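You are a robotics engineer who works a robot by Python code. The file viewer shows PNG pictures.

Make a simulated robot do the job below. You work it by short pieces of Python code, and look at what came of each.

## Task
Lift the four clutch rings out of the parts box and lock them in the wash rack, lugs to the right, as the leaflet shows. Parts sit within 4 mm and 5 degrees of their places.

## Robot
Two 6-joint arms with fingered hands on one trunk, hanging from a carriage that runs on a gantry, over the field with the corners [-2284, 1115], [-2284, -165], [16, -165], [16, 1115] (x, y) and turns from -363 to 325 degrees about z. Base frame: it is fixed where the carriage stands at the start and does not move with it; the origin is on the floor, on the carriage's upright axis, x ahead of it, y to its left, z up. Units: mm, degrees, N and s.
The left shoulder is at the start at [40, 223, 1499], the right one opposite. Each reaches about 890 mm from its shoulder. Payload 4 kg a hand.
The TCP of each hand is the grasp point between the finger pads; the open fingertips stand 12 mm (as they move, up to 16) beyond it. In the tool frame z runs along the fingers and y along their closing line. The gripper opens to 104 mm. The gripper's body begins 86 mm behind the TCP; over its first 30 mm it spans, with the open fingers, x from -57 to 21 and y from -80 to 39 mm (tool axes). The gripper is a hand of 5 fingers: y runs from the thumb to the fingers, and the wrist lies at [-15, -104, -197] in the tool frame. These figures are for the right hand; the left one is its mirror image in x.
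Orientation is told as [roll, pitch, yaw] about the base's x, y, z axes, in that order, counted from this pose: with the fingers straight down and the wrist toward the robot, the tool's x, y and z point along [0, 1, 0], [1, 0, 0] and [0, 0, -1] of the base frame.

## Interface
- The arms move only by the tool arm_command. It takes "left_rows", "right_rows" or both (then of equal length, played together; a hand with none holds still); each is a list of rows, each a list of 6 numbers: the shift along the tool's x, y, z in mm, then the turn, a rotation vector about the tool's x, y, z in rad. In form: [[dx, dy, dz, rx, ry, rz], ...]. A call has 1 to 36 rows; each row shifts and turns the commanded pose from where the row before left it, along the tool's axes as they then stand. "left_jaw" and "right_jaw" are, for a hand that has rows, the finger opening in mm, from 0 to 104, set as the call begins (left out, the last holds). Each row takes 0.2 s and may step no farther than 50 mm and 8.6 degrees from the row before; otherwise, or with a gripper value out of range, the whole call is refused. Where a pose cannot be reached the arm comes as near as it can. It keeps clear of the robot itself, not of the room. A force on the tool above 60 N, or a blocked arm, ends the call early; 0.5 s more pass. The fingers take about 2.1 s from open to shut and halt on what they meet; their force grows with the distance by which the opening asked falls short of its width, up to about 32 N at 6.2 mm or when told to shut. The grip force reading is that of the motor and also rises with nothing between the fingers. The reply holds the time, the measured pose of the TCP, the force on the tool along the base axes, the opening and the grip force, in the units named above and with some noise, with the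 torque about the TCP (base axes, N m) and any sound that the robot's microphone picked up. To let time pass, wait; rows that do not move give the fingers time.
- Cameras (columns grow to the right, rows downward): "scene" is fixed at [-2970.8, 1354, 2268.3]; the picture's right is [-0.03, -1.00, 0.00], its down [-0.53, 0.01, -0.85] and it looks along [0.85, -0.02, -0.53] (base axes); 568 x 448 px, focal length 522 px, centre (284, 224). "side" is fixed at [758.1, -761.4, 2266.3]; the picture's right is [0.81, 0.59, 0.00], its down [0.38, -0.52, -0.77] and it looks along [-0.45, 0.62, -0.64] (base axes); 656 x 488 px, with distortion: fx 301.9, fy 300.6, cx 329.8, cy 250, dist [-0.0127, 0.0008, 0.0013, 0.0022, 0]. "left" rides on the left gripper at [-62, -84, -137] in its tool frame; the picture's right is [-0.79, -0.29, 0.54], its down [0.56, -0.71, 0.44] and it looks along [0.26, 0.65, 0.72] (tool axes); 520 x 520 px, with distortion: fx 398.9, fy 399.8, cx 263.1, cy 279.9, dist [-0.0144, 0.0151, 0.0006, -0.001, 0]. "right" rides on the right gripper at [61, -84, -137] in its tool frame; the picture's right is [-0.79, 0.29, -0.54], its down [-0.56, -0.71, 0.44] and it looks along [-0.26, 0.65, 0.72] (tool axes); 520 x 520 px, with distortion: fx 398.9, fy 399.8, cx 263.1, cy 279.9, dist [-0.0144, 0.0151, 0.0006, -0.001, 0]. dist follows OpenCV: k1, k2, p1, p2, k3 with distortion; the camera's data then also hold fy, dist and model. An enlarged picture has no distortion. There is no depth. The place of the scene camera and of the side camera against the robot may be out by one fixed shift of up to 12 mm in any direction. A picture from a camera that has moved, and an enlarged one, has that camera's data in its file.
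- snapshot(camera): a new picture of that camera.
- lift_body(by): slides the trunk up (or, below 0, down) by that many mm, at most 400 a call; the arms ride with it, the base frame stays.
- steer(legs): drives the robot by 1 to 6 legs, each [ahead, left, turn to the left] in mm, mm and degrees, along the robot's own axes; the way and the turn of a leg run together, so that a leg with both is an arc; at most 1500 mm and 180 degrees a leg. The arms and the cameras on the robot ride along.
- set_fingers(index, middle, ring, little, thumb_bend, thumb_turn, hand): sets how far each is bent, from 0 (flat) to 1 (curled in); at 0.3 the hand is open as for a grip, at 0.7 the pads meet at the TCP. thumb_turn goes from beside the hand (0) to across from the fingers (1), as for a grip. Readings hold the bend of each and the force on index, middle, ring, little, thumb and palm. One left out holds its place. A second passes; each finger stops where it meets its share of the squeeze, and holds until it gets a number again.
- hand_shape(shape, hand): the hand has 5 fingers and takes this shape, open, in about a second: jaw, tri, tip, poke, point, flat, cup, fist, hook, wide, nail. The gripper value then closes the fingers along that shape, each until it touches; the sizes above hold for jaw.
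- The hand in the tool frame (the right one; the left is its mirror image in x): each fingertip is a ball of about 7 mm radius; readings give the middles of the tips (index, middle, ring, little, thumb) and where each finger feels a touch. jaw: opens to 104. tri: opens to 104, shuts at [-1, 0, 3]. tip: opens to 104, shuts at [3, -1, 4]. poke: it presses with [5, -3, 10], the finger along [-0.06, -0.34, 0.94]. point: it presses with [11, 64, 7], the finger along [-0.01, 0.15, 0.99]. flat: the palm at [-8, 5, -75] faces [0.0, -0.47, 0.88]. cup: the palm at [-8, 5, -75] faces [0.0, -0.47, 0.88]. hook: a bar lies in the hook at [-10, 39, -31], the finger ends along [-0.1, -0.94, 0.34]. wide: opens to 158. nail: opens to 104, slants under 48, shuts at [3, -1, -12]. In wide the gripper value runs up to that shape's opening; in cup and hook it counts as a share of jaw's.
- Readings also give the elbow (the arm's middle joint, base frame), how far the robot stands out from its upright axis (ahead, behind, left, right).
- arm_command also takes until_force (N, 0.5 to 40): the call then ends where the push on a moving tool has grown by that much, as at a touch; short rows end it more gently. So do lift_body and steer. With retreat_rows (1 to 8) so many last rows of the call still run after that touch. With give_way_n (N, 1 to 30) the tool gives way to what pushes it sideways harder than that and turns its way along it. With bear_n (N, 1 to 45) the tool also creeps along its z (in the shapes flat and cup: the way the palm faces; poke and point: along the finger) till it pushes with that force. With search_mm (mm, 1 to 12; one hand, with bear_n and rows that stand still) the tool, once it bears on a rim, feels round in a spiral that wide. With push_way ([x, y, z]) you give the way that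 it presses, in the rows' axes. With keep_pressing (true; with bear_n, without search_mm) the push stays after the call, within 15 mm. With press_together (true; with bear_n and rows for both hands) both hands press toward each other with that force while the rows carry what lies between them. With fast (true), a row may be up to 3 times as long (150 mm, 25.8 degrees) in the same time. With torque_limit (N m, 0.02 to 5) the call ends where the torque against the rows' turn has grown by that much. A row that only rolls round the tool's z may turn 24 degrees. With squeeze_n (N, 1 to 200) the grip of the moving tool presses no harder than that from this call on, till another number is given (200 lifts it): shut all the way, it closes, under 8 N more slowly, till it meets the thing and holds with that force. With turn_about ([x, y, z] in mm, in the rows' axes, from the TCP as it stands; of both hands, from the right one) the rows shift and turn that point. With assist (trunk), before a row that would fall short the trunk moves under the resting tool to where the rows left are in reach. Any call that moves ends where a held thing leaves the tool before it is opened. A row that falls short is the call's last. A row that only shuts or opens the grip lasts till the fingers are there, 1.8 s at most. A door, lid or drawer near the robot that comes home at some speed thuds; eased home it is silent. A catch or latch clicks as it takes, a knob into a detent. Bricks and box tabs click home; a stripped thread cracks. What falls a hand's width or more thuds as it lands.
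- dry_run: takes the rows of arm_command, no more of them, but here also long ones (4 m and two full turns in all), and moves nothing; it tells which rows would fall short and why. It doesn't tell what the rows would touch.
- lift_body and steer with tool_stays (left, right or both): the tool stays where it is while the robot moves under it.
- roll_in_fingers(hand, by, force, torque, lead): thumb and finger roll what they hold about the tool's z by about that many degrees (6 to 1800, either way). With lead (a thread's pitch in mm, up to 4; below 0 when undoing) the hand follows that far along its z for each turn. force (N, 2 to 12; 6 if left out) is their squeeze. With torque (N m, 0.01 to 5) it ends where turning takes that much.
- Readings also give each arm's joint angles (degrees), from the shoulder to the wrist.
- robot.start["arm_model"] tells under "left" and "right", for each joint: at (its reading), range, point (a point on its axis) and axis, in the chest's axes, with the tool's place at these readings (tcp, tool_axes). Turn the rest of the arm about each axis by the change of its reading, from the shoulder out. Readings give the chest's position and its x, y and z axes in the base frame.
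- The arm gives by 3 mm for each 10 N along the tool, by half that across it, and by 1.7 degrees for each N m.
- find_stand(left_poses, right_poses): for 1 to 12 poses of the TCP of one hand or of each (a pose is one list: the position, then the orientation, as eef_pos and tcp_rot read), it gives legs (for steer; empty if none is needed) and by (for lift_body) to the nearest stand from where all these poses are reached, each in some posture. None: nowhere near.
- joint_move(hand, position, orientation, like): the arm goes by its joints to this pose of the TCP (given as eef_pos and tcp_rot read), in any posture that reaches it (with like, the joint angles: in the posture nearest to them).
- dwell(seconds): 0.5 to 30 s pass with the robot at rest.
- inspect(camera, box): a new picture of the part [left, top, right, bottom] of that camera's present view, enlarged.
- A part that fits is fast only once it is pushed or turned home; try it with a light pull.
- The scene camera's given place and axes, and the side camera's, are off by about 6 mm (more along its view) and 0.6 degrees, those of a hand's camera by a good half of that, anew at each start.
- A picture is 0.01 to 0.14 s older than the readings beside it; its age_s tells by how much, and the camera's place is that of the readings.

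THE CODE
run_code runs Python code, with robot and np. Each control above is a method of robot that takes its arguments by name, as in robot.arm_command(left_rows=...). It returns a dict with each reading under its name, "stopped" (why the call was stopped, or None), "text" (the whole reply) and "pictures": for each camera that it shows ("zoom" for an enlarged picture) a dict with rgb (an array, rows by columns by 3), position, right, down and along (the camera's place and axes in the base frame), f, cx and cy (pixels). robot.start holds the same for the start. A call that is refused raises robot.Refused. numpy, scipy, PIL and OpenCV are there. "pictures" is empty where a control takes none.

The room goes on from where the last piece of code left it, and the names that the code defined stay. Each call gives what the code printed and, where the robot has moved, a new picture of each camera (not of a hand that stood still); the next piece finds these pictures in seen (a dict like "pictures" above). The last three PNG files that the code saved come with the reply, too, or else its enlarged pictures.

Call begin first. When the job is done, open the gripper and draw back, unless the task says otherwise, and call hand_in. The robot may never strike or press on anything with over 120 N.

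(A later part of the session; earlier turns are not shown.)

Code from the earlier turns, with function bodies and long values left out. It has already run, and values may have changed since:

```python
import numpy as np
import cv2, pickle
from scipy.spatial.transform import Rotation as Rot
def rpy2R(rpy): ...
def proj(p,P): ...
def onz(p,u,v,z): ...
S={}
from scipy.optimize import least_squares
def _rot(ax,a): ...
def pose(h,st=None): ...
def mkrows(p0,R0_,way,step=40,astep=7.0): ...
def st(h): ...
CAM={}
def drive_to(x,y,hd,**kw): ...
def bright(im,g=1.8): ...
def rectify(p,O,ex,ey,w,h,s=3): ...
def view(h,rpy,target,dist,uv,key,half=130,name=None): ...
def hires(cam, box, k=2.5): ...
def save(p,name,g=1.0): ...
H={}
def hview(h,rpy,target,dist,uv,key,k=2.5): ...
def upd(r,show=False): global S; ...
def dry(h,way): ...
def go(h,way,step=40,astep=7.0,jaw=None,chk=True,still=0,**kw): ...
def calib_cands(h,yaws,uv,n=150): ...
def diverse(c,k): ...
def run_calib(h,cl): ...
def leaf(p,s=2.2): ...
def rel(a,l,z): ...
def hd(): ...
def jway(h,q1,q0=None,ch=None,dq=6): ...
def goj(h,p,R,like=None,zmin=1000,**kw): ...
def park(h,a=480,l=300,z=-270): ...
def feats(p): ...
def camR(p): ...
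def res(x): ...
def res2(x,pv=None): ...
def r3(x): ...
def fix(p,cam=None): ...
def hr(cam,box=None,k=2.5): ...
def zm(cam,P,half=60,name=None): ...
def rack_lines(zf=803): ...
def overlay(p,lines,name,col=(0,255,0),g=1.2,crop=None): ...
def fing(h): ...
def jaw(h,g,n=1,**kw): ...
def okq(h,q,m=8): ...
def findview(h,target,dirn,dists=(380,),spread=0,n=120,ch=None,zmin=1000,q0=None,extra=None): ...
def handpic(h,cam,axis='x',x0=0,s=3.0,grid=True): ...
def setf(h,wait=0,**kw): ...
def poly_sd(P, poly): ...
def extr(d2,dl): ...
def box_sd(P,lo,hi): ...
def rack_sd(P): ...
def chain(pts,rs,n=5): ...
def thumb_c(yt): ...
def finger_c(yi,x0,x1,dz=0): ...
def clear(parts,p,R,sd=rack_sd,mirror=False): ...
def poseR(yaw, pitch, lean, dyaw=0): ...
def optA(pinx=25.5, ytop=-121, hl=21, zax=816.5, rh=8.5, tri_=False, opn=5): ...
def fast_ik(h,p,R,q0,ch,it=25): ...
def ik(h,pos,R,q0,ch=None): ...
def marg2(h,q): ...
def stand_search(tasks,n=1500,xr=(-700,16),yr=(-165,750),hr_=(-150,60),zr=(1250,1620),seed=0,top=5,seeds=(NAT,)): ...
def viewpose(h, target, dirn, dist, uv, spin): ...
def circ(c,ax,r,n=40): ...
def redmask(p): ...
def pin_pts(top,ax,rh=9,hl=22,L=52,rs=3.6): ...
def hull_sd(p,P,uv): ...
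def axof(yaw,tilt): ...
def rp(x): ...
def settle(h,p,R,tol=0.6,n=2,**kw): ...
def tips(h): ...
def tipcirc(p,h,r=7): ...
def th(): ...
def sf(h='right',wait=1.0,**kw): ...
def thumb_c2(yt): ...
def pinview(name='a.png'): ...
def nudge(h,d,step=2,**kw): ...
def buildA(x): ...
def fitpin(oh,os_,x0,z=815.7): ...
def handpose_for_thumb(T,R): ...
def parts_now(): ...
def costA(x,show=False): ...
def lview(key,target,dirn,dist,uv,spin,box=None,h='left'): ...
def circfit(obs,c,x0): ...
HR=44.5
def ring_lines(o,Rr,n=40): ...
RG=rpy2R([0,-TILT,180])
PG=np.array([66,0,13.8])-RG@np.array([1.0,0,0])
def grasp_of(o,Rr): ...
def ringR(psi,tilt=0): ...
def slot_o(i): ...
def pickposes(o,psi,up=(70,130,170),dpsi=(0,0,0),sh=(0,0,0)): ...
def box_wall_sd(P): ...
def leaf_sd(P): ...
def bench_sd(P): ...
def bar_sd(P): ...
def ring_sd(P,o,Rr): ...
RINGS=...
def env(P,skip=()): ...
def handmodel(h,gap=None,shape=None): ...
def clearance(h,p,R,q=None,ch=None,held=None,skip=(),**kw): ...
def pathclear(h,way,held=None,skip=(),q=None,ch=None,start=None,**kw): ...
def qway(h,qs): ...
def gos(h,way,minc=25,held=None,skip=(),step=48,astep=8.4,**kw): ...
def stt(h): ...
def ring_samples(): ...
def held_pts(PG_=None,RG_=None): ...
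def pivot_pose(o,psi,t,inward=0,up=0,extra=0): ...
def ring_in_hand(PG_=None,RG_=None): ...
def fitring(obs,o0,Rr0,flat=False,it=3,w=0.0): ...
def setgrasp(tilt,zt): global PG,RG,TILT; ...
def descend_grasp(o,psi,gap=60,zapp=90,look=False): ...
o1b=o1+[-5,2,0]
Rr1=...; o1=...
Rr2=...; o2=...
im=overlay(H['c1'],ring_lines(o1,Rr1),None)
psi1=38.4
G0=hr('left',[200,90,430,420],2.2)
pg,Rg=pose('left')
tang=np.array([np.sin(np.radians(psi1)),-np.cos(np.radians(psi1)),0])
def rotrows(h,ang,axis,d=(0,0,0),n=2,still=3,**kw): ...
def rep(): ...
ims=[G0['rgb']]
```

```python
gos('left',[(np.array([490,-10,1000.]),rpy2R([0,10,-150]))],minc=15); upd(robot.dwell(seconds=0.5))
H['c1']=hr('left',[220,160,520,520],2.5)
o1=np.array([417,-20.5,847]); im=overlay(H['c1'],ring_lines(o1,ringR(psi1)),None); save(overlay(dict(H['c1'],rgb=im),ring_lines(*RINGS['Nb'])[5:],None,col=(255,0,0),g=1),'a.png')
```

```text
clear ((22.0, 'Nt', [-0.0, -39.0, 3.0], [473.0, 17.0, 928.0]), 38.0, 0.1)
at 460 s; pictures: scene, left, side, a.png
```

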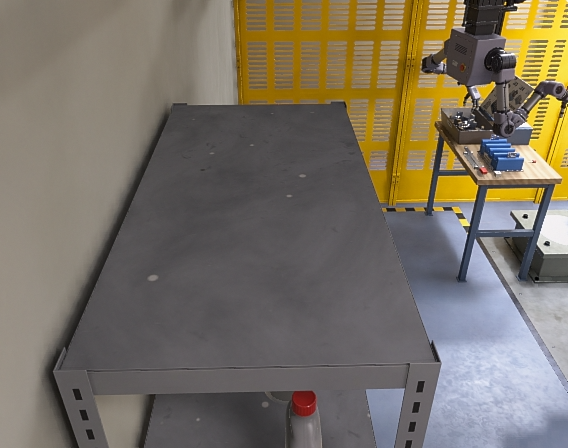

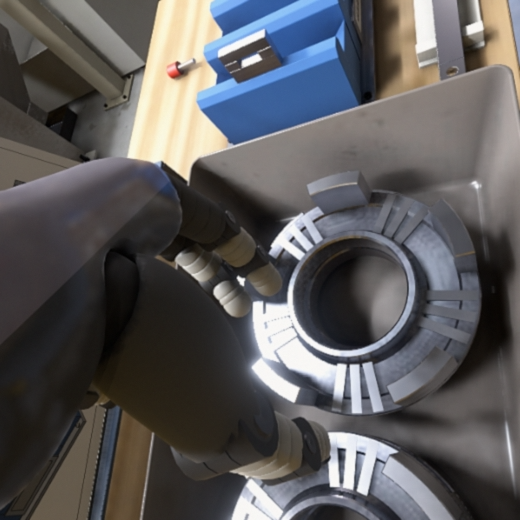

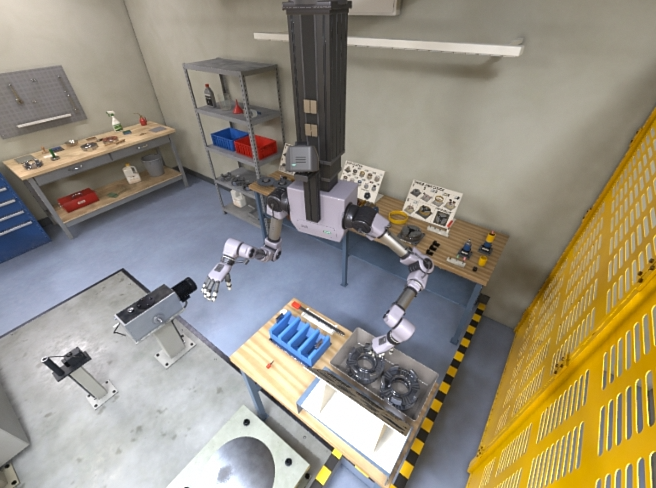

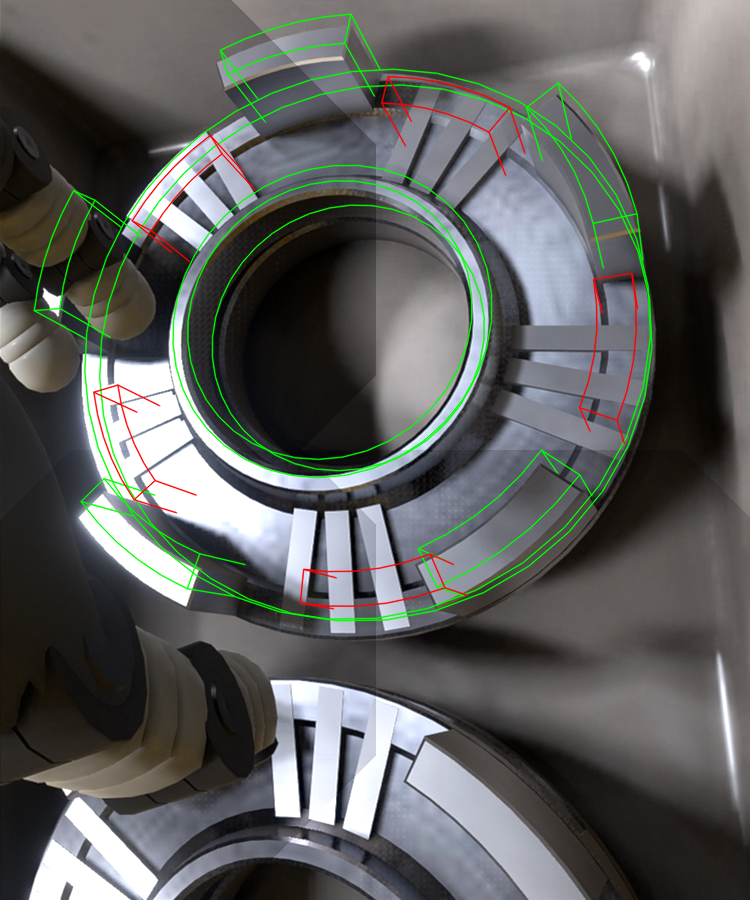

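```python
o1,Rr1=fitring([(H['c1'],[(218,62),(224,91),(348,27),(343,60),(559,94),(527,117),(639,231),(591,239),(541,463),(583,492),(418,566),(438,602),(80,516),(106,493),(189,606),(198,572)])],o1,ringR(psi1),flat=True)
o1[2]=847; psi1=np.degrees(np.arctan2(Rr1[1,0],Rr1[0,0])); RINGS['Nt']=(o1,Rr1)
oL=RINGS['Nb'][0]; res=[]
for gap in (60,80,100):
  for pitch in (15,22,30,38):
    for yaw in (-150,-140,-130):
      for az in (218,224):
        R=rpy2R([0,pitch,yaw]); Fc=oL+[100*np.cos(np.radians(az)),100*np.sin(np.radians(az)),37]
        p=Fc-R@np.array([1,gap/2+7,4]); q,e=ik('left',p,R,[-10,30,0,90,40,-80,-70])
        c=clearance('left',p,R,q,skip=('Nb',),gap=gap); c2=clearance('left',p+[14,8,0],R,q,skip=('Nb','Nt'),gap=gap)
        res.append((min(c[0],c2[0]),gap,pitch,yaw,az,c[1:],round(marg2('left',q)),round(e,1)))
res.sort(key=lambda a:-a[0])
for r_ in res[:10]: print(r_)
```

```text
ring [421.26 -20.72 846.53] lug az 38.7 axis [0. 0. 1.] rms 0.62
(5.5, 100, 30, -150, 224, ('Nt', [26.0, 5.0, -39.0]), 17, np.float64(0.0))
(4.0, 80, 30, -140, 224, ('box', [-12.0, 35.0, -70.0]), 16, np.float64(0.0))
(4.0, 100, 38, -130, 224, ('box', [-12.0, 37.0, -70.0]), 13, np.float64(0.0))
(3.8, 100, 22, -140, 218, ('Nt', [26.0, 5.0, -39.0]), 22, np.float64(0.0))
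(3.4, 100, 30, -140, 224, ('Nt', [27.0, 14.0, -39.0]), 17, np.float64(0.0))
(3.2, 100, 22, -130, 218, ('Nt', [45.0, 18.0, -48.0]), 21, np.float64(0.0))
(3.1, 80, 30, -150, 224, ('box', [-12.0, 35.0, -70.0]), 16, np.float64(0.0))
(2.9, 80, 22, -130, 218, ('box', [-10.0, 51.0, -39.0]), 20, np.float64(0.0))
(2.5, 80, 30, -130, 224, ('Nt', [26.0, 5.0, -39.0]), 16, np.float64(0.0))
(1.9, 100, 38, -140, 224, ('box', [-11.0, 37.0, -70.0]), 12, np.float64(0.0))
at 460 s; pictures: none, as the robot has not moved
```

```python
R=rpy2R([0,27,-145]); az=222.5; Fc=oL+[100*np.cos(np.radians(az)),100*np.sin(np.radians(az)),37.5]; p=Fc-R@np.array([1,57,4])
print(p,[clearance('left',p+[0,0,dz],R,skip=('Nb',),gap=100) for dz in (0,15,30,50,70)])
gos('left',(p+[0,0,110],R),jaw=100); go('left',(p+[0,0,60],R),step=10,still=1); settle('left',p+[0,0,60],R); fing('left')
go('left',(p,R),step=4,until_force=4,still=2); stt('left'); print(tips('left')[:2])
if not S['stopped']:
    u=np.array([0.84,0.54,0])
    for k in range(5):
        nudge('left',u*5,step=2.5,still=2); print(S['left_mean force'],S['left_finger forces'],tips('left')[:2].mean(0))
        if S['stopped'] or np.linalg.norm(S['left_mean force'])>22: break
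```

```text
[378.81 -62.65 869.44] [(2.8, 'Nt', [26.0, 5.0, -39.0]), (7.9, 'box', [-10.0, 56.0, -41.0]), (9.0, 'box', [-10.0, 56.0, -41.0]), (13.8, 'box', [-10.0, 57.0, -34.0]), (20.6, 'box', [-9.0, 60.0, -10.0])]
clear ((58.7, 'box', [-8.0, 40.0, -2.0], [379.0, -63.0, 979.0]), 14.5, 0.0)
tri gap 94.6 bend [0.32, 0.32, 0.95, 0.96, 0.35, 0.98] 
    [[-11.7, 56.7, 3.3], [10.4, 57.4, 4.0], [25.4, -8.5, -54.8], [42.2, -9.2, -61.9], [-0.4, -57.0, 1.8]]
left t 469.1 pos [379.8, -63.8, 871.0] rpy [0.1, 27.1, -144.7] F [0.9, -0.5, -0.5] M [-0.02, 0.0, 0.01] gap 94.6 ff [0.1, 0.0, 0.1, 0.0, 0.0, 0.1] q [-1.3, 7.0, 0.0, 86.7, 16.2, -81.6, -68.1]
   tips [[-11.7, 56.7, 3.3], [10.4, 57.4, 4.0], [25.4, -8.5, -54.8], [42.2, -9.2, -61.9], [-0.4, -57.0, 1.8]] grip 0.1 meanF [0.17, 0.06, 0.23]
[[ 333.08  -82.55  842.21]
 [ 345.59 -100.77  841.31]]
  >> left_touch: [-, -, [29.6, 12.5, -28.7], -, -]
[-3.31, -0.88, 2.33] [0.4, 0.0, 3.4, 0.0, 0.0, 0.1] [341.16 -89.97 841.52]
  >> left_touch: [[-10.5, 52.9, 6.1], -, [28.9, 14.6, -28.9], -, -]
[-6.27, -3.02, 4.04] [1.6, 0.1, 6.8, 0.1, 0.0, 0.0] [341.54 -89.22 843.27]
  >> left_touch: [[-11.1, 53.4, 5.0], -, [29.0, 14.6, -28.5], -, -]
[-10.37, -6.13, 3.37] [8.6, 0.2, 5.2, 0.0, 0.1, 0.1] [342.12 -89.26 844.03]
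  >> left_touch: [[-11.0, 52.9, 5.6], [7.7, 52.1, 7.4], [29.4, 15.6, -28.7], -, -]
[-9.68, -6.38, 3.41] [8.9, 0.4, 5.2, 0.0, 0.0, 0.0] [346.84 -87.11 843.22]
  >> left_touch: [[-10.7, 52.1, 5.0], -, [31.1, 12.8, -28.7], -, -]
[-7.86, -5.6, 1.92] [8.1, 0.1, 2.2, 0.0, 0.2, 0.0] [354.   -82.44 842.86]
at 474 s; pictures: scene, left, side
```

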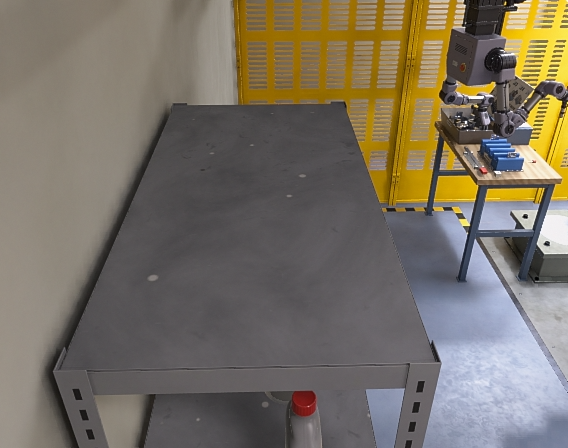

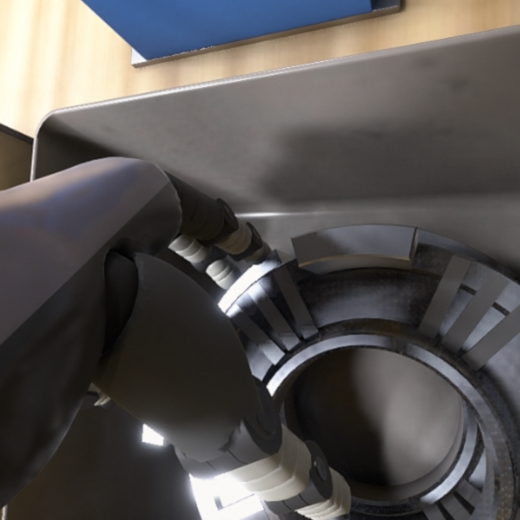

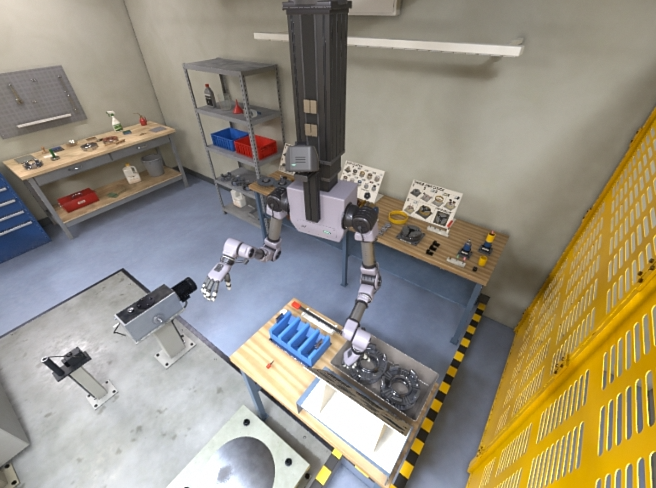

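```python
nudge('left',-u*9+[0,0,2],step=3); nudge('left',[0,0,100],step=10,until_force=8)
gos('left',[(np.array([480,-20,1000.]),rpy2R([0,10,-150]))],jaw=62); upd(robot.dwell(seconds=0.5))
H['c1']=hr('left',[220,160,520,520],2.5)
gos('left',[(np.array([530,10,965.]),rpy2R([0,-10,-150]))]); upd(robot.dwell(seconds=0.5))
H['c2']=hr('left',[220,160,520,520],2.5)
save(np.hstack([H['c1']['rgb'],H['c2']['rgb']]),'a.png',1.3)
```

```text
>> left_touch: [[-10.3, 46.9, 6.4], -, -, -, -]
clear ((54.4, 'Nt', [10.0, 55.0, 4.0], [410.0, -48.0, 978.0]), 19.6, 0.0)
clear ((55.5, 'Ft', [-0.0, -38.0, 3.0], [530.0, 10.0, 965.0]), 42.2, 0.1)
at 483 s; pictures: scene, left, side, a.png
```

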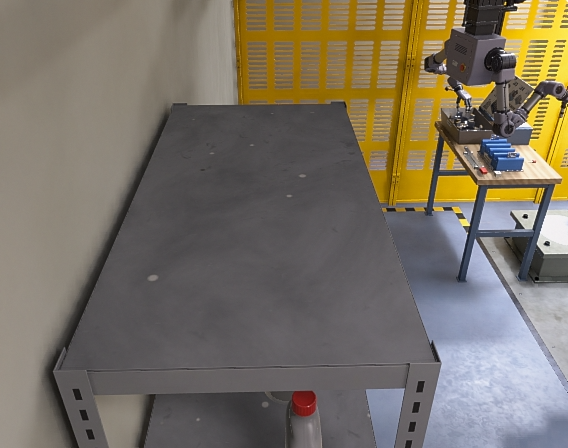

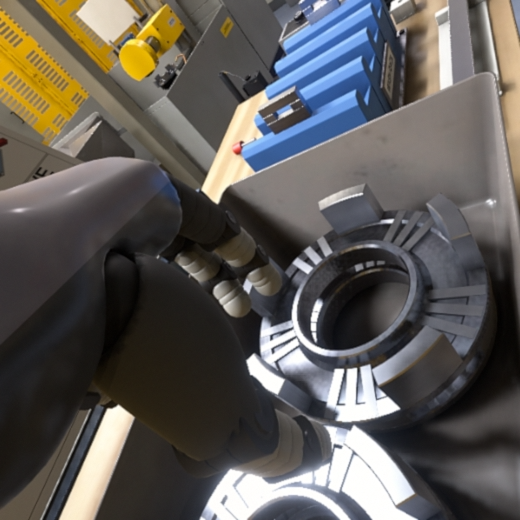

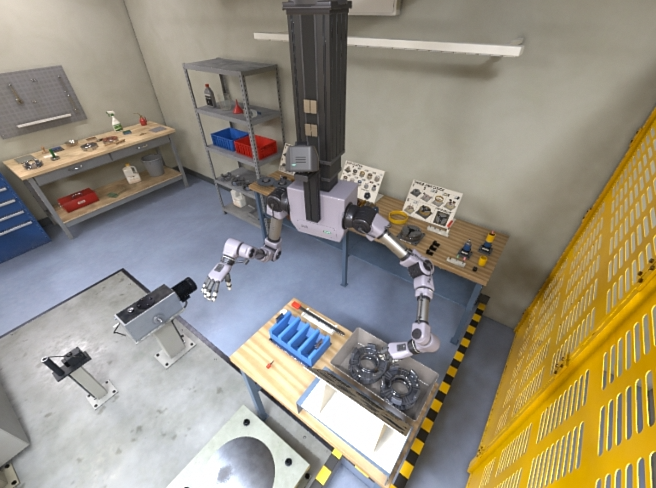

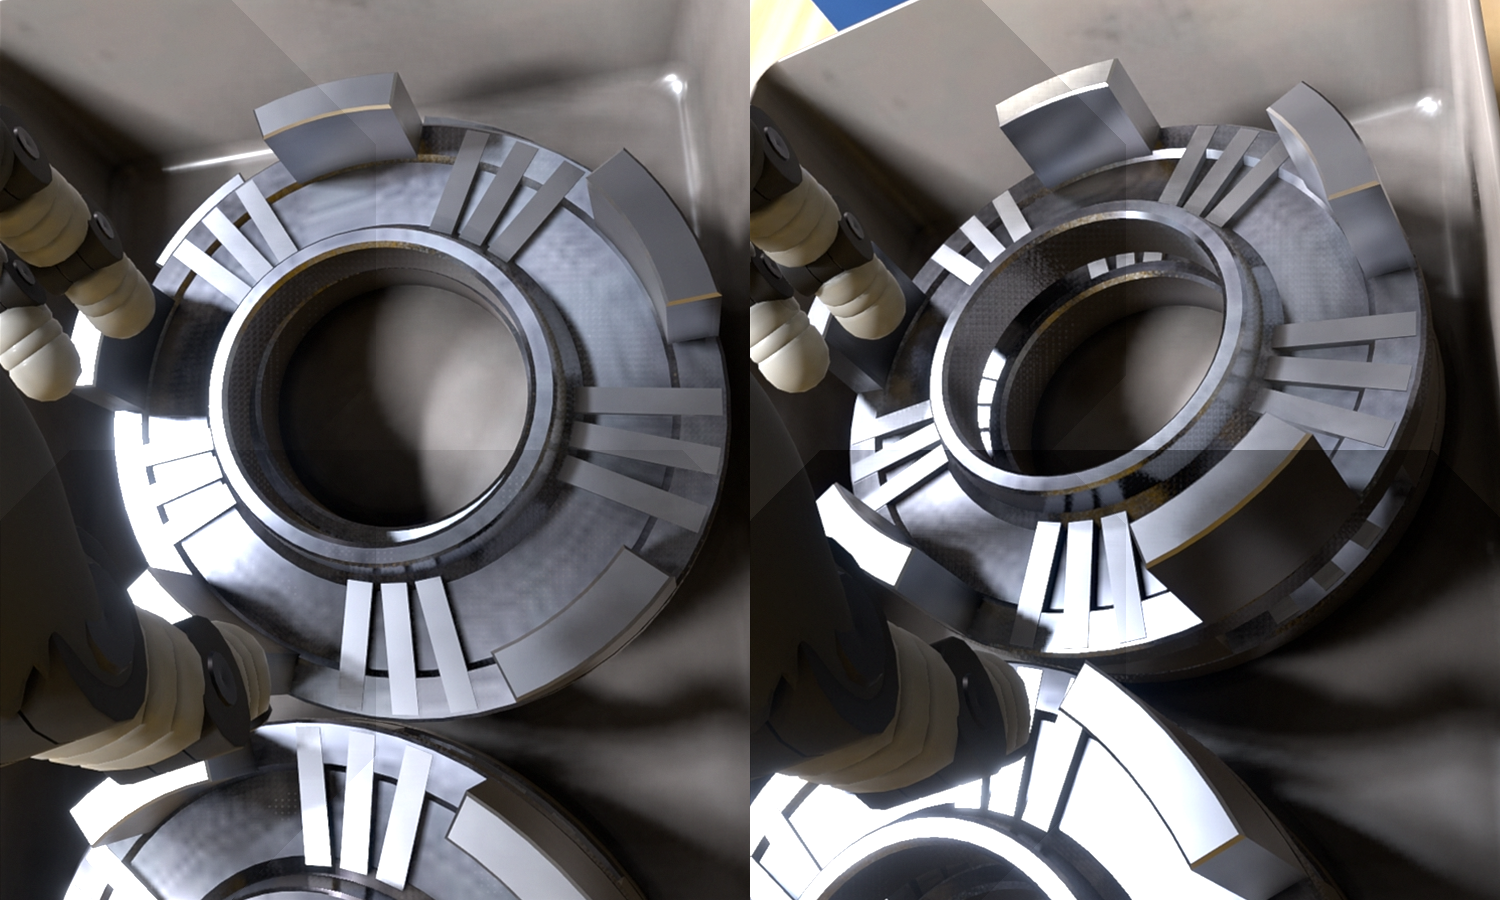

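```python
o1,Rr1=fitring([(H['c1'],[(255,110),(265,139),(397,71),(390,105),(625,149),(587,177),(721,293),(667,302),(624,545),(671,577),(493,653),(516,698)]),
 (H['c2'],[(246,105),(251,128),(365,58),(358,84),(554,81),(517,108),(630,183),(579,196),(524,410),(561,435),(380,526),(396,565),(162,548),(146,585)])],np.array([433,-14,847.]),ringR(39),flat=True)
psi1=np.degrees(np.arctan2(Rr1[1,0],Rr1[0,0])); o1[2]=847; RINGS['Nt']=(o1,Rr1)
for uv in [(240,175),(200,208),(158,262)]: 
    P=onz(H['c1'],*uv,847); d=P[:2]-o1[:2]; print('lower lug edge',P,np.linalg.norm(d).round(1),np.degrees(np.arctan2(d[1],d[0])).round(1))
hub=np.array([onz(H['c2'],*uv,822.5)[:2] for uv in [(370,275),(300,310),(258,380),(450,283)]]); s_=least_squares(lambda c:np.linalg.norm(hub-c,axis=1)-44.2,[426,-17]); print('lower centre',s_.x,s_.fun)
oL=np.r_[s_.x,802.5]; RINGS['Nb']=(oL,ringR(80))
save(np.hstack([overlay(H[k],ring_lines(oL,ringR(80))[2:],None,col=(255,0,0)) for k in ('c1','c2')]),'a.png')
print('box wall foot',onz(H['c1'],220,157,806),onz(H['c1'],672,85,806))
q=np.array([-13,39,0,77,86,-61,-93.])
for t_ in (0,15,30,45,55,62,70,76):
    p_,R_=pivot_pose(o1,psi1,t_,0,0); q,e=ik('left',p_,R_,q); print(t_,p_,q,round(e,1),clearance('left',p_,R_,q,held=held_pts(),skip=('Nt','Nb'),gap=42))
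```

```text
ring [431.99 -13.42 847.38] lug az 39.8 axis [0. 0. 1.] rms 0.71
lower lug edge [345.76 -62.93 847.  ] 99.4 -150.1
lower lug edge [356.23 -78.07 847.  ] 99.6 -139.5
lower lug edge [375.07 -93.92 847.  ] 98.6 -125.3
lower centre [418.76 -23.46] [ 0.08  1.08 -1.29 -0.91]
box wall foot [314.65 -88.62 806.  ] [318.07  74.18 806.  ]
0 [482.09  29.57 859.  ] [-14.29  40.17   0.    76.42  88.15 -59.96 -93.15] 0.3 (4.7, 'Ft', [59.0, 1.0, 11.0])
15 [475.66  24.22 898.5 ] [-18.95  38.95   0.    95.63  61.56 -63.83 -66.91] 0.0 (19.1, 'Ft', [77.0, 22.0, 12.0])
30 [461.6   12.52 934.49] [-14.65  29.4    0.   104.57  36.62 -82.45 -55.77] 0.0 (24.0, 'box', [-57.0, 132.0, -25.0])
45 [440.85  -4.75 964.52] [  -6.04   13.4     0.    103.95    9.08 -100.09  -59.62] 0.0 (13.8, 'box', [-65.0, 124.0, -25.0])
55 [423.99 -18.78 980.2 ] [  -0.66    3.32    0.     98.52  -10.26 -104.69  -64.36] 0.2 (6.7, 'box', [-65.0, 124.0, -25.0])
62 [411.06 -29.54 988.78] [   2.64   -2.44    0.     92.86  -22.55 -105.2   -65.96] 0.1 (1.9, 'box', [-65.0, 124.0, -25.0])
70 [395.43 -42.54 996.  ] [   6.07   -7.55    0.     84.95  -34.55 -104.76  -65.32] 0.1 (-1.7, 'box', [-65.0, 124.0, -25.0])
76 [383.28 -52.65 999.52] [   8.67  -10.45    0.     77.95  -42.06 -104.4   -63.22] 0.0 (-1.9, 'box', [-59.0, 119.0, -25.0])
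at 483 s; pictures: a.png
```

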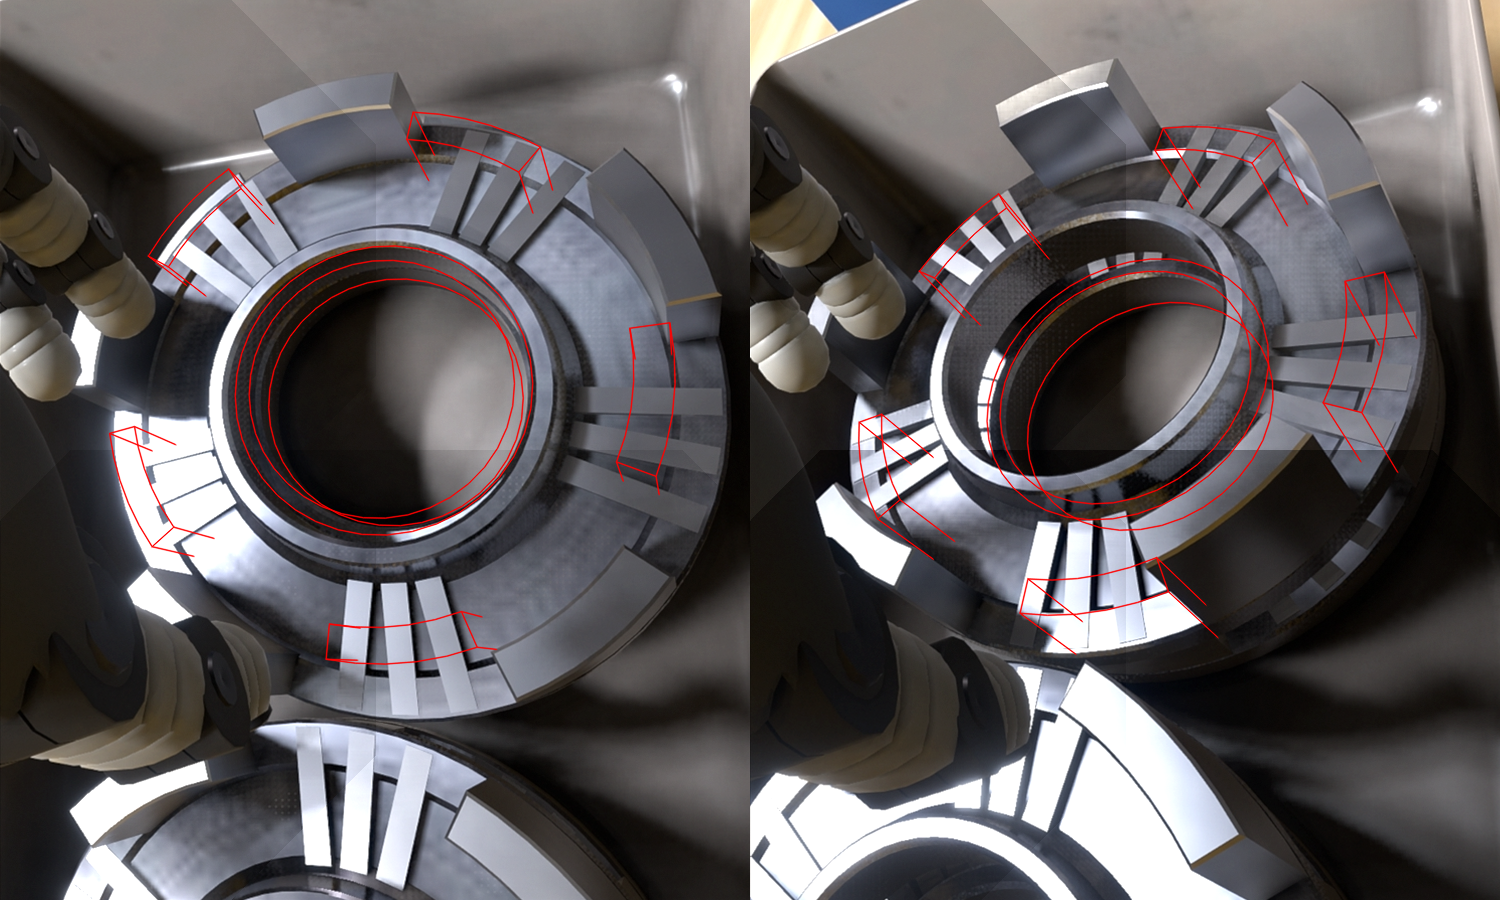

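```python
setgrasp(8,12.0)
RINGS['Nb']=(np.array([422.5,-20,802.5]),ringR(81))
def swing_pose(piv,psi,t,inward=0,up=0,extra=0):
    e=np.array([np.cos(np.radians(psi)),np.sin(np.radians(psi)),0]); Rr=ringR(psi,t)
    return np.array(piv)+e*inward+[0,0,up]+Rr@(PG+[88.2,0,0]),ringR(psi,t+extra)@RG
e1=np.array([np.cos(np.radians(psi1)),np.sin(np.radians(psi1)),0]); piv=o1-e1*(88.2+4.5); d=piv-RINGS['Nb'][0]; print(piv,np.linalg.norm(d[:2]),np.degrees(np.arctan2(d[1],d[0]))%360)
plan=[(0,0,0,0),(20,0,0,0),(40,3,0,0),(52,6,0,0),(60,6,0,0),(70,6,8,8),(80,6,20,25),(90,6,45,60),(90,6,70,110)]
PP=[swing_pose(piv,psi1+dp,t_,i_,u_) for t_,dp,i_,u_ in plan]
for pl,(p_,R_) in zip(plan,PP): print(pl,p_,clearance('left',p_,R_,held=held_pts(),skip=('Nt','Nb'),gap=42))
p,R=grasp_of(o1,ringR(psi1))
rs=stand_search([('left',[(p+[0,0,90],R)]+PP)],n=500,xr=(-250,16),yr=(100,600),hr_=(-120,-40),top=2,seeds=([-15,45,0,80,90,-60,-90],))
for m,s_,qs in rs[:2]: print(round(m,1),s_,*qs[0],sep='\n   ')
```

```text
[360.74 -72.71 847.  ] 81.19711520080607 220.4784388521311
(0, 0, 0, 0) [478.63  26.69 859.  ] (7.9, 'Ft', [59.0, 1.0, 2.0])
(20, 0, 0, 0) [468.33  18.12 911.02] (23.7, 'Ft', [77.0, 21.0, 14.0])
(40, 3, 0, 0) [441.12   2.99 955.31] (11.5, 'box', [-65.0, 126.0, -14.0])
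(52, 6, 0, 0) [419.65 -10.77 975.9 ] (1.4, 'box', [-65.0, 126.0, -14.0])
(60, 6, 0, 0) [406.56 -24.22 986.54] (-1.4, 'box', [-57.0, 134.0, -13.0])
(70, 6, 8, 8) [ 394.53  -36.57 1004.  ] (-1.4, 'box', [-65.0, 126.0, -14.0])
(80, 6, 20, 25) [ 384.41  -46.97 1025.94] (0.5, 'box', [-65.0, 126.0, -14.0])
(90, 6, 45, 60) [ 383.04  -48.37 1061.2 ] (25.2, 'box', [-57.0, 134.0, -13.0])
(90, 6, 70, 110) [ 400.48  -30.46 1111.2 ] (72.8, 'box', [-43.0, 145.0, -11.0])
2.2
   [ -11.3   272.45  -78.12 1561.52]
   [ -6.91  39.95   0.    73.93  90.77 -64.75 -92.21]
   [  15.77   29.51    0.     29.56   85.7   -67.81 -120.01]
   [ -2.91  26.82   0.    77.28  52.72 -67.89 -75.94]
   [  0.33  14.14   0.    86.6   18.49 -84.54 -60.27]
   [  5.93   4.86   0.    82.28  -1.03 -92.08 -56.79]
   [ 10.5   -0.44   0.    75.49 -12.88 -94.41 -56.04]
   [ 15.62  -5.04   0.    66.44 -25.08 -97.01 -53.92]
   [  20.64   -8.22    0.     56.76  -35.01 -100.05  -50.95]
   [  23.78   -9.8     0.     51.41  -43.36 -105.5   -50.2 ]
   [  19.72   -8.55    0.     66.81  -45.69 -112.8   -59.55]
2.1
   [ -74.47  160.09  -68.82 1518.58]
   [ -7.23  47.82   0.    74.16  97.69 -73.24 -98.41]
   [  11.13   35.29    0.     40.32   85.61  -77.39 -118.7 ]
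   [ -6.95  35.95   0.    84.09  61.77 -73.06 -81.32]
   [ -5.62  23.07   0.    98.17  27.49 -89.81 -65.18]
   [ -0.73  10.91   0.    96.93   4.58 -99.09 -64.96]
   [   2.97    3.42    0.     92.3   -10.45 -101.34  -67.29]
   [   6.57   -3.15    0.     85.98  -26.28 -102.58  -68.29]
   [   9.66   -7.73    0.     79.41  -39.7  -103.87  -67.77]
   [  11.62   -9.86    0.     75.97  -50.92 -107.05  -68.68]
   [  10.72   -7.63    0.     86.62  -51.6  -112.81  -77.09]
at 483 s; pictures: none, as the robot has not moved
```

```python
plan=[(0,0,0,0),(20,0,0,0),(40,3,0,0),(52,6,0,0),(58,6,0,0),(68,6,18,10),(78,4,55,35),(86,0,110,75),(90,-5,150,105)]
PP=[swing_pose(piv,psi1+dp,t_,i_,u_) for t_,dp,i_,u_ in plan]; q=np.array([-14,40,0,76,88,-60,-93.])
for pl,(p_,R_) in zip(plan,PP):
    q,e=ik('left',p_,R_,q); print(pl,p_,q,round(e,1),clearance('left',p_,R_,q,held=held_pts(),skip=('Nt',) if pl[3]>0 else ('Nt','Nb'),gap=42))
print(clearance('left',*grasp_of(o1,ringR(psi1)),skip=('Nt',),gap=60))
```

```text
(0, 0, 0, 0) [478.63  26.69 859.  ] [-12.58  40.47   0.    71.57  95.81 -61.84 -99.95] 0.0 (7.9, 'Ft', [59.0, 1.0, 2.0])
(20, 0, 0, 0) [468.33  18.12 911.02] [-19.42  39.37   0.    98.73  60.71 -64.85 -64.07] 0.0 (23.7, 'Ft', [77.0, 21.0, 14.0])
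(40, 3, 0, 0) [441.12   2.99 955.31] [-11.64  22.54   0.   107.89  26.08 -91.88 -52.19] 0.2 (11.5, 'box', [-65.0, 126.0, -14.0])
(52, 6, 0, 0) [419.65 -10.77 975.9 ] [  -3.92    8.76    0.    104.12    3.03 -104.09  -55.24] 0.0 (1.4, 'box', [-65.0, 126.0, -14.0])
(58, 6, 0, 0) [409.93 -20.76 984.13] [  -0.14    2.91    0.     99.74   -8.24 -106.7   -58.23] 0.0 (-2.5, 'box', [-65.0, 126.0, -14.0])
(68, 6, 18, 10) [ 405.11  -25.7  1004.47] [   3.9    -2.5     0.     93.9   -22.75 -109.85  -61.25] 0.1 (4.7, 'box', [-65.0, 126.0, -14.0])
(78, 4, 55, 35) [ 414.44  -19.89 1035.33] [   5.61   -4.62    0.     91.28  -34.77 -112.64  -66.2 ] 0.0 (29.2, 'box', [-65.0, 126.0, -14.0])
(86, 0, 110, 75) [ 443.72   -2.36 1076.66] [   4.54   -2.7     0.     94.65  -42.58 -114.87  -74.63] 0.0 (60.4, 'box', [-64.0, 122.0, 28.0])
(90, -5, 150, 105) [ 473.53    6.8  1106.2 ] [   3.16    0.45    0.     98.74  -45.27 -114.52  -82.21] 0.0 (68.8, 'box', [-50.0, 134.0, 30.0])
(16.6, 'Ft', [43.0, -3.0, -48.0])
at 483 s; pictures: none, as the robot has not moved
```

```python
p,R=grasp_of(o1,ringR(psi1))
rs=stand_search([('left',[(p+[0,0,90],R)]+PP)],n=700,xr=(-250,16),yr=(50,500),hr_=(-120,-50),zr=(1350,1625),top=3,seeds=([-15,45,0,80,90,-60,-90],))
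for m,s_,qs in rs[:2]: print(round(m,1),s_,*qs[0],sep='\n   ')
```

```text
12.4
   [ -24.18   55.69  -75.2  1574.53]
   [ -33.56   52.86    0.     74.95  119.59  -56.53 -117.73]
   [  -8.06   37.64    0.     38.05  104.23  -69.79 -133.84]
   [-33.22  41.61   0.    89.17  72.39 -49.53 -84.39]
   [-33.47  30.18   0.   106.15  30.7  -67.87 -55.05]
   [-27.05  17.01   0.   107.53   9.66 -83.97 -53.1 ]
   [-23.18  10.23   0.   105.52  -1.31 -89.43 -55.49]
   [-19.15   3.43   0.   102.25 -16.25 -95.33 -58.03]
   [-17.76   0.61   0.   100.96 -28.27 -99.42 -61.6 ]
   [ -19.72    3.08    0.    104.43  -34.32 -102.35  -66.66]
   [ -22.12    7.22    0.    108.23  -35.42 -102.56  -71.09]
11.1
   [ -54.86   61.47  -68.05 1552.21]
   [ -20.3    51.24    0.     73.48  107.5   -67.35 -110.38]
   [   4.     36.8     0.     34.68   92.24  -76.26 -130.85]
   [-21.42  40.47   0.    86.88  68.75 -62.01 -86.58]
   [-22.36  28.83   0.   104.21  31.42 -77.93 -63.15]
   [-17.14  15.33   0.   105.19   8.46 -90.81 -62.15]
   [-13.99   8.58   0.   102.91  -3.42 -94.42 -64.61]
   [-10.78   1.83   0.    99.42 -19.31 -97.92 -67.11]
   [  -9.73   -0.88    0.     98.08  -31.82 -100.2   -70.68]
   [ -11.16    1.65    0.    101.42  -37.99 -101.98  -76.28]
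   [ -12.8     5.68    0.    105.07  -38.86 -101.64  -81.36]
at 483 s; pictures: none, as the robot has not moved
```

```python
go('left',(p+[0,0,100],R),step=20)
def stand(x,y,h_,z,stay='left'):
    kw=dict(tool_stays=stay) if stay else {}
    dz=z-S['chest position'][2]
    if abs(dz)>8: upd(robot.lift_body(by=float(dz),**kw))
    drive_to(x,y,h_,**kw)
stand(-24,70,-75,1565); st('left'); st('right')
print(pathclear('left',[(p+[0,0,90],R),(p,R)],skip=('Nt',)))
```

```text
base [-21.9, 70.2, -74.8] [-24.7, 69.9, 1562.6]
left t 490.1 pos [482.1, 29.0, 959.3] rpy [0.1, -8.1, -139.9] F [-0.1, -0.8, -0.4] M [0.0, 0.01, -0.04] gap 63.4 ff [0.0, 0.1, 0.0, 0.0, 0.1, 0.0] q [-36.3, 56.7, 0.0, 81.2, 121.5, -52.9, -113.8]
right t 490.1 pos [-188.4, -472.5, 1287.5] rpy [-0.2, -20.0, -74.8] F [0.6, 0.5, 0.4] M [0.02, 0.03, -0.01] gap 98.6 ff [0.0, 0.0, 0.1, 0.0, 0.0, 0.1] q [1.3, 12.4, 0.0, 135.7, 7.0, -79.4, 8.9]
((16.6, 'Ft', [43.0, -3.0, -48.0], [482.0, 30.0, 859.0]), 25.4, 0.1)
at 490 s; pictures: scene, right, left, side
```

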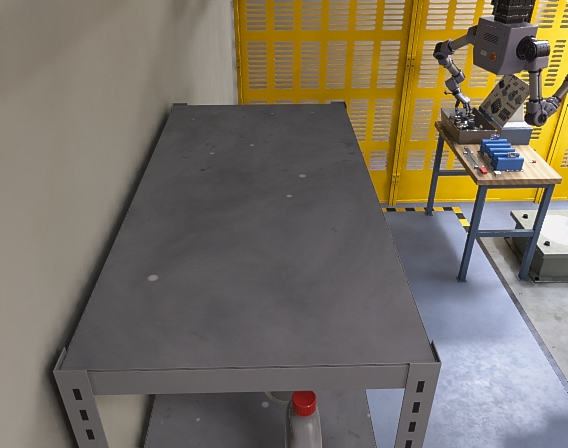

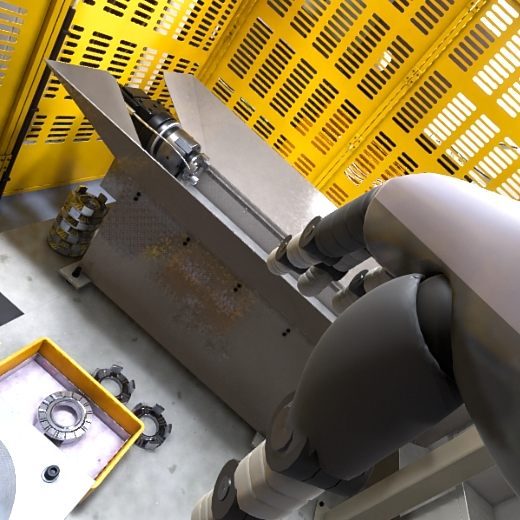

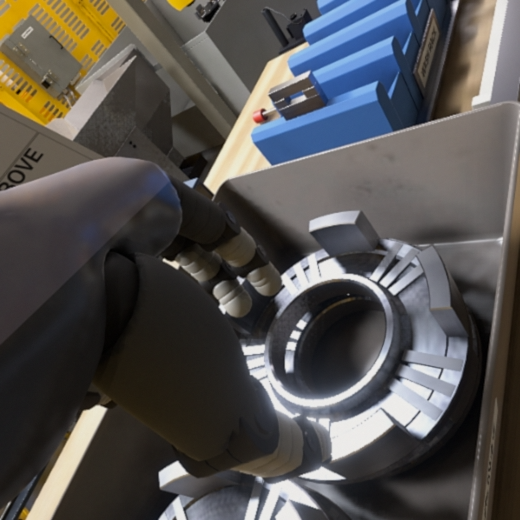

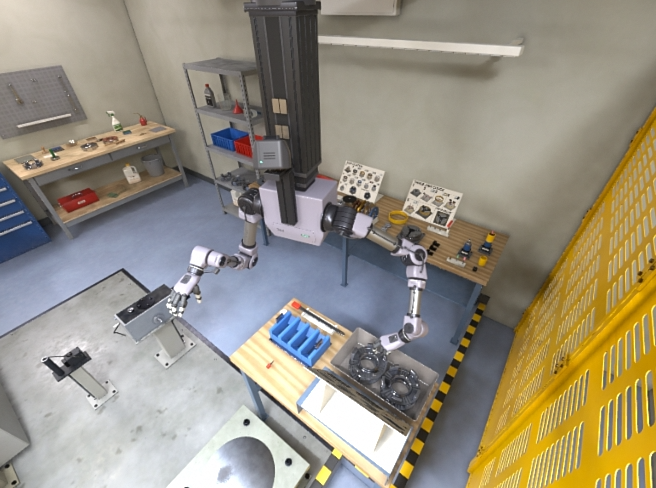

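```python
def ring_edges():
    P=[];T=[]
    def arc(r,z,a0,a1,n):
        a=np.radians(np.linspace(a0,a1,n)); P.append(np.c_[r*np.cos(a),r*np.sin(a),z+0*a]); T.append(np.c_[-np.sin(a),np.cos(a),0*a])
    def seg(a,b,n):
        t=np.linspace(0.15,0.85,n)[:,None]; P.append(np.array(a)*(1-t)+np.array(b)*t); d=np.array(b)-np.array(a); T.append(np.tile(d/np.linalg.norm(d),(n,1)))
    arc(44.2,20,0,355,48); arc(44.2,0.5,0,355,24)
    for k in range(5):
        c=72*k; arc(88.2,HR,c-12,c+12,8); arc(78.3,HR,c-12,c+12,8); arc(88.2,10.7,c+18,c+54,5)
        for s_ in (-14,14):
            e=np.array([np.cos(np.radians(c+s_)),np.sin(np.radians(c+s_)),0])
            seg(e*78.3+[0,0,HR],e*88.2+[0,0,HR],4)
            for r in (78.3,88.2): seg(e*r+[0,0,13],e*r+[0,0,HR],5)
    return np.vstack(P),np.vstack(T)
EP,ET=ring_edges()
def visible(p,P,sdfs,hands=()):
    d=p['position']-P; L=np.linalg.norm(d,axis=1); d=d/L[:,None]; ok=np.ones(len(P),bool)
    for s_ in np.r_[np.arange(2.5,40,1.5),np.arange(40,200,3)]:
        X=P+d*np.minimum(s_,L-10)[:,None]
        for f in sdfs: ok&=f(X)>-0.3
    for h in hands:
        t,R=pose(h); c=handmodel(h,gap=max(S[h+'_finger_gap'],0)+6); c=c[np.linalg.norm(c[:,:3]-CAM[h]['p'],axis=1)>c[:,3]+12] if p.get('cam')==h else c
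        C=c[:,:3]@R.T+t; w=C[None]-P[:,None]; a=np.clip((w*d[:,None]).sum(2),0,L[:,None])
        ok&=(np.linalg.norm(w-a[...,None]*d[:,None],axis=2)>c[None,:,3]+2.5).all(1)
    return ok
from scipy.ndimage import map_coordinates,gaussian_filter
def edgefit(pics,o,Rr,hands=('left',),occ=(),rng_mm=(4,3,2,1.5,1.2),EP=EP,ET=ET,selfsd=ring_sd,prior=0.05,quiet=False):
    G=[gaussian_filter(np.log(p['rgb'].astype(float).mean(2)+25),1.0) for p in pics]; o=np.array(o,float)
    for rg in rng_mm:
        obs=[]
        for p,g in zip(pics,G):
            P=EP@Rr.T+o; ok=visible(p,P,([lambda X:selfsd(X,o,Rr)] if selfsd else [])+list(occ),hands); uv=proj(p,P); tt=proj(p,P+ET@Rr.T*0.5)-uv
            ln=np.linalg.norm(tt,axis=1); sc=p['f']/np.linalg.norm(P-p['position'],axis=1); ok&=ln>0.12*sc
            ok&=(uv[:,0]>12)&(uv[:,1]>12)&(uv[:,0]<g.shape[1]-12)&(uv[:,1]<g.shape[0]-12)
            i=np.where(ok)[0]; tt=tt[i]/ln[i,None]; n=np.c_[-tt[:,1],tt[:,0]]; ss=np.linspace(-1,1,41)
            off=ss[None,:]*rg*sc[i,None]; prof=0
            for k in (-2,0,2):
                X=uv[i,None]+off[...,None]*n[:,None]+k*tt[:,None]
                prof=prof+map_coordinates(g,[(X+n[:,None])[...,1],(X+n[:,None])[...,0]],order=1,mode='nearest')-map_coordinates(g,[(X-n[:,None])[...,1],(X-n[:,None])[...,0]],order=1,mode='nearest')
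            a=np.minimum(np.abs(prof)/3,0.25)+0.15*np.abs(prof)/3; a=a*np.exp(-0.7*ss**2); j=a.argmax(1); w=a.max(1); k=w>0.04
            obs.append((p,i[k],(uv[i]+off[np.arange(len(i)),j][:,None]*n)[k],n[k],sc[i][k]))
        def f(x):
            R2=Rot.from_rotvec(x[3:]/70).as_matrix()@Rr
            return np.r_[np.concatenate([((proj(p,EP[i]@R2.T+o+x[:3])-m)*n).sum(1)/sc for p,i,m,n,sc in obs if len(i)]),prior*x]
        s_=least_squares(f,np.zeros(6),loss='cauchy',f_scale=rg*0.25); o=o+s_.x[:3]; Rr=Rot.from_rotvec(s_.x[3:]/70).as_matrix()@Rr
    if not quiet: print('edgefit n',len(s_.fun)-6,'inlier',round(float(np.mean(np.abs(s_.fun[:-6])<0.5)),2))
    return o,Rr
def vis_overlay(p,o,Rr,hands=('left',),occ=(),g=1.3):
    P=EP@Rr.T+o; ok=visible(p,P,[lambda X:ring_sd(X,o,Rr)]+list(occ),hands); im=bright(p['rgb'],g).copy()
    for u,v in proj(p,P[ok]): cv2.circle(im,(int(round(u*16)),int(round(v*16))),24,(0,255,0),-1,cv2.LINE_AA,4)
    return im
HB=[215,70,445,440]
def track(show=True):
    global PGm,RGm
    z=hr('left',HB,2.0); o,Rr=edgefit([z],*ring_in_hand(PGm,RGm),occ=[box_wall_sd]); t,Rt=pose('left')
    PGm=Rr.T@(t-o); RGm=Rr.T@Rt; T=(tips('left')-o)@Rr
    print('in hand',PGm,'rot',np.degrees(Rot.from_matrix(RGm@RG.T).as_rotvec()).round(1),'tip z (idx,mid,thumb)',T[[0,1,4],2].round(1),'tilt',np.degrees(np.arccos(Rr[2,2])).round(1),'edge',o-Rr[:,0]*88.2)
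    return vis_overlay(z,o,Rr,occ=[box_wall_sd])
p,R=descend_grasp(o1,psi1); jaw('left',0,n=6); stt('left')
PGm,RGm=PG.copy(),RG.copy(); save(track(),'a.png')
```

```text
err [ 0.91 -0.47 -0.7 ]
  >> left_touch: [[-9.2, 24.8, 3.1], [11.4, 23.0, 2.8], -, -, [0.1, -24.3, 2.9]]
left t 499.2 pos [482.5, 31.2, 859.4] rpy [0.1, -8.0, -140.4] F [-0.4, 0.8, -0.3] M [0.11, -0.14, 0.1] gap 35.8 ff [16.7, 15.1, 0.1, 0.1, 31.7, 0.0] q [-10.8, 38.8, 0.0, 45.4, 104.3, -68.4, -128.8]
   tips [[-8.3, 27.0, 4.2], [10.6, 27.5, 4.3], [27.2, -6.4, -64.0], [41.4, -9.2, -68.3], [-0.2, -27.6, 3.0]] grip 31.6 meanF [-0.12, -0.06, 0.17]
edgefit n 111 inlier 0.78
in hand [66.9   3.2  11.17] rot [-0.1  0.2 -0.4] tip z (idx,mid,thumb) [10.9 10.9  4.3] tilt 0.2 edge [365.84 -71.   847.66]
at 499 s; pictures: scene, left, side, a.png
```

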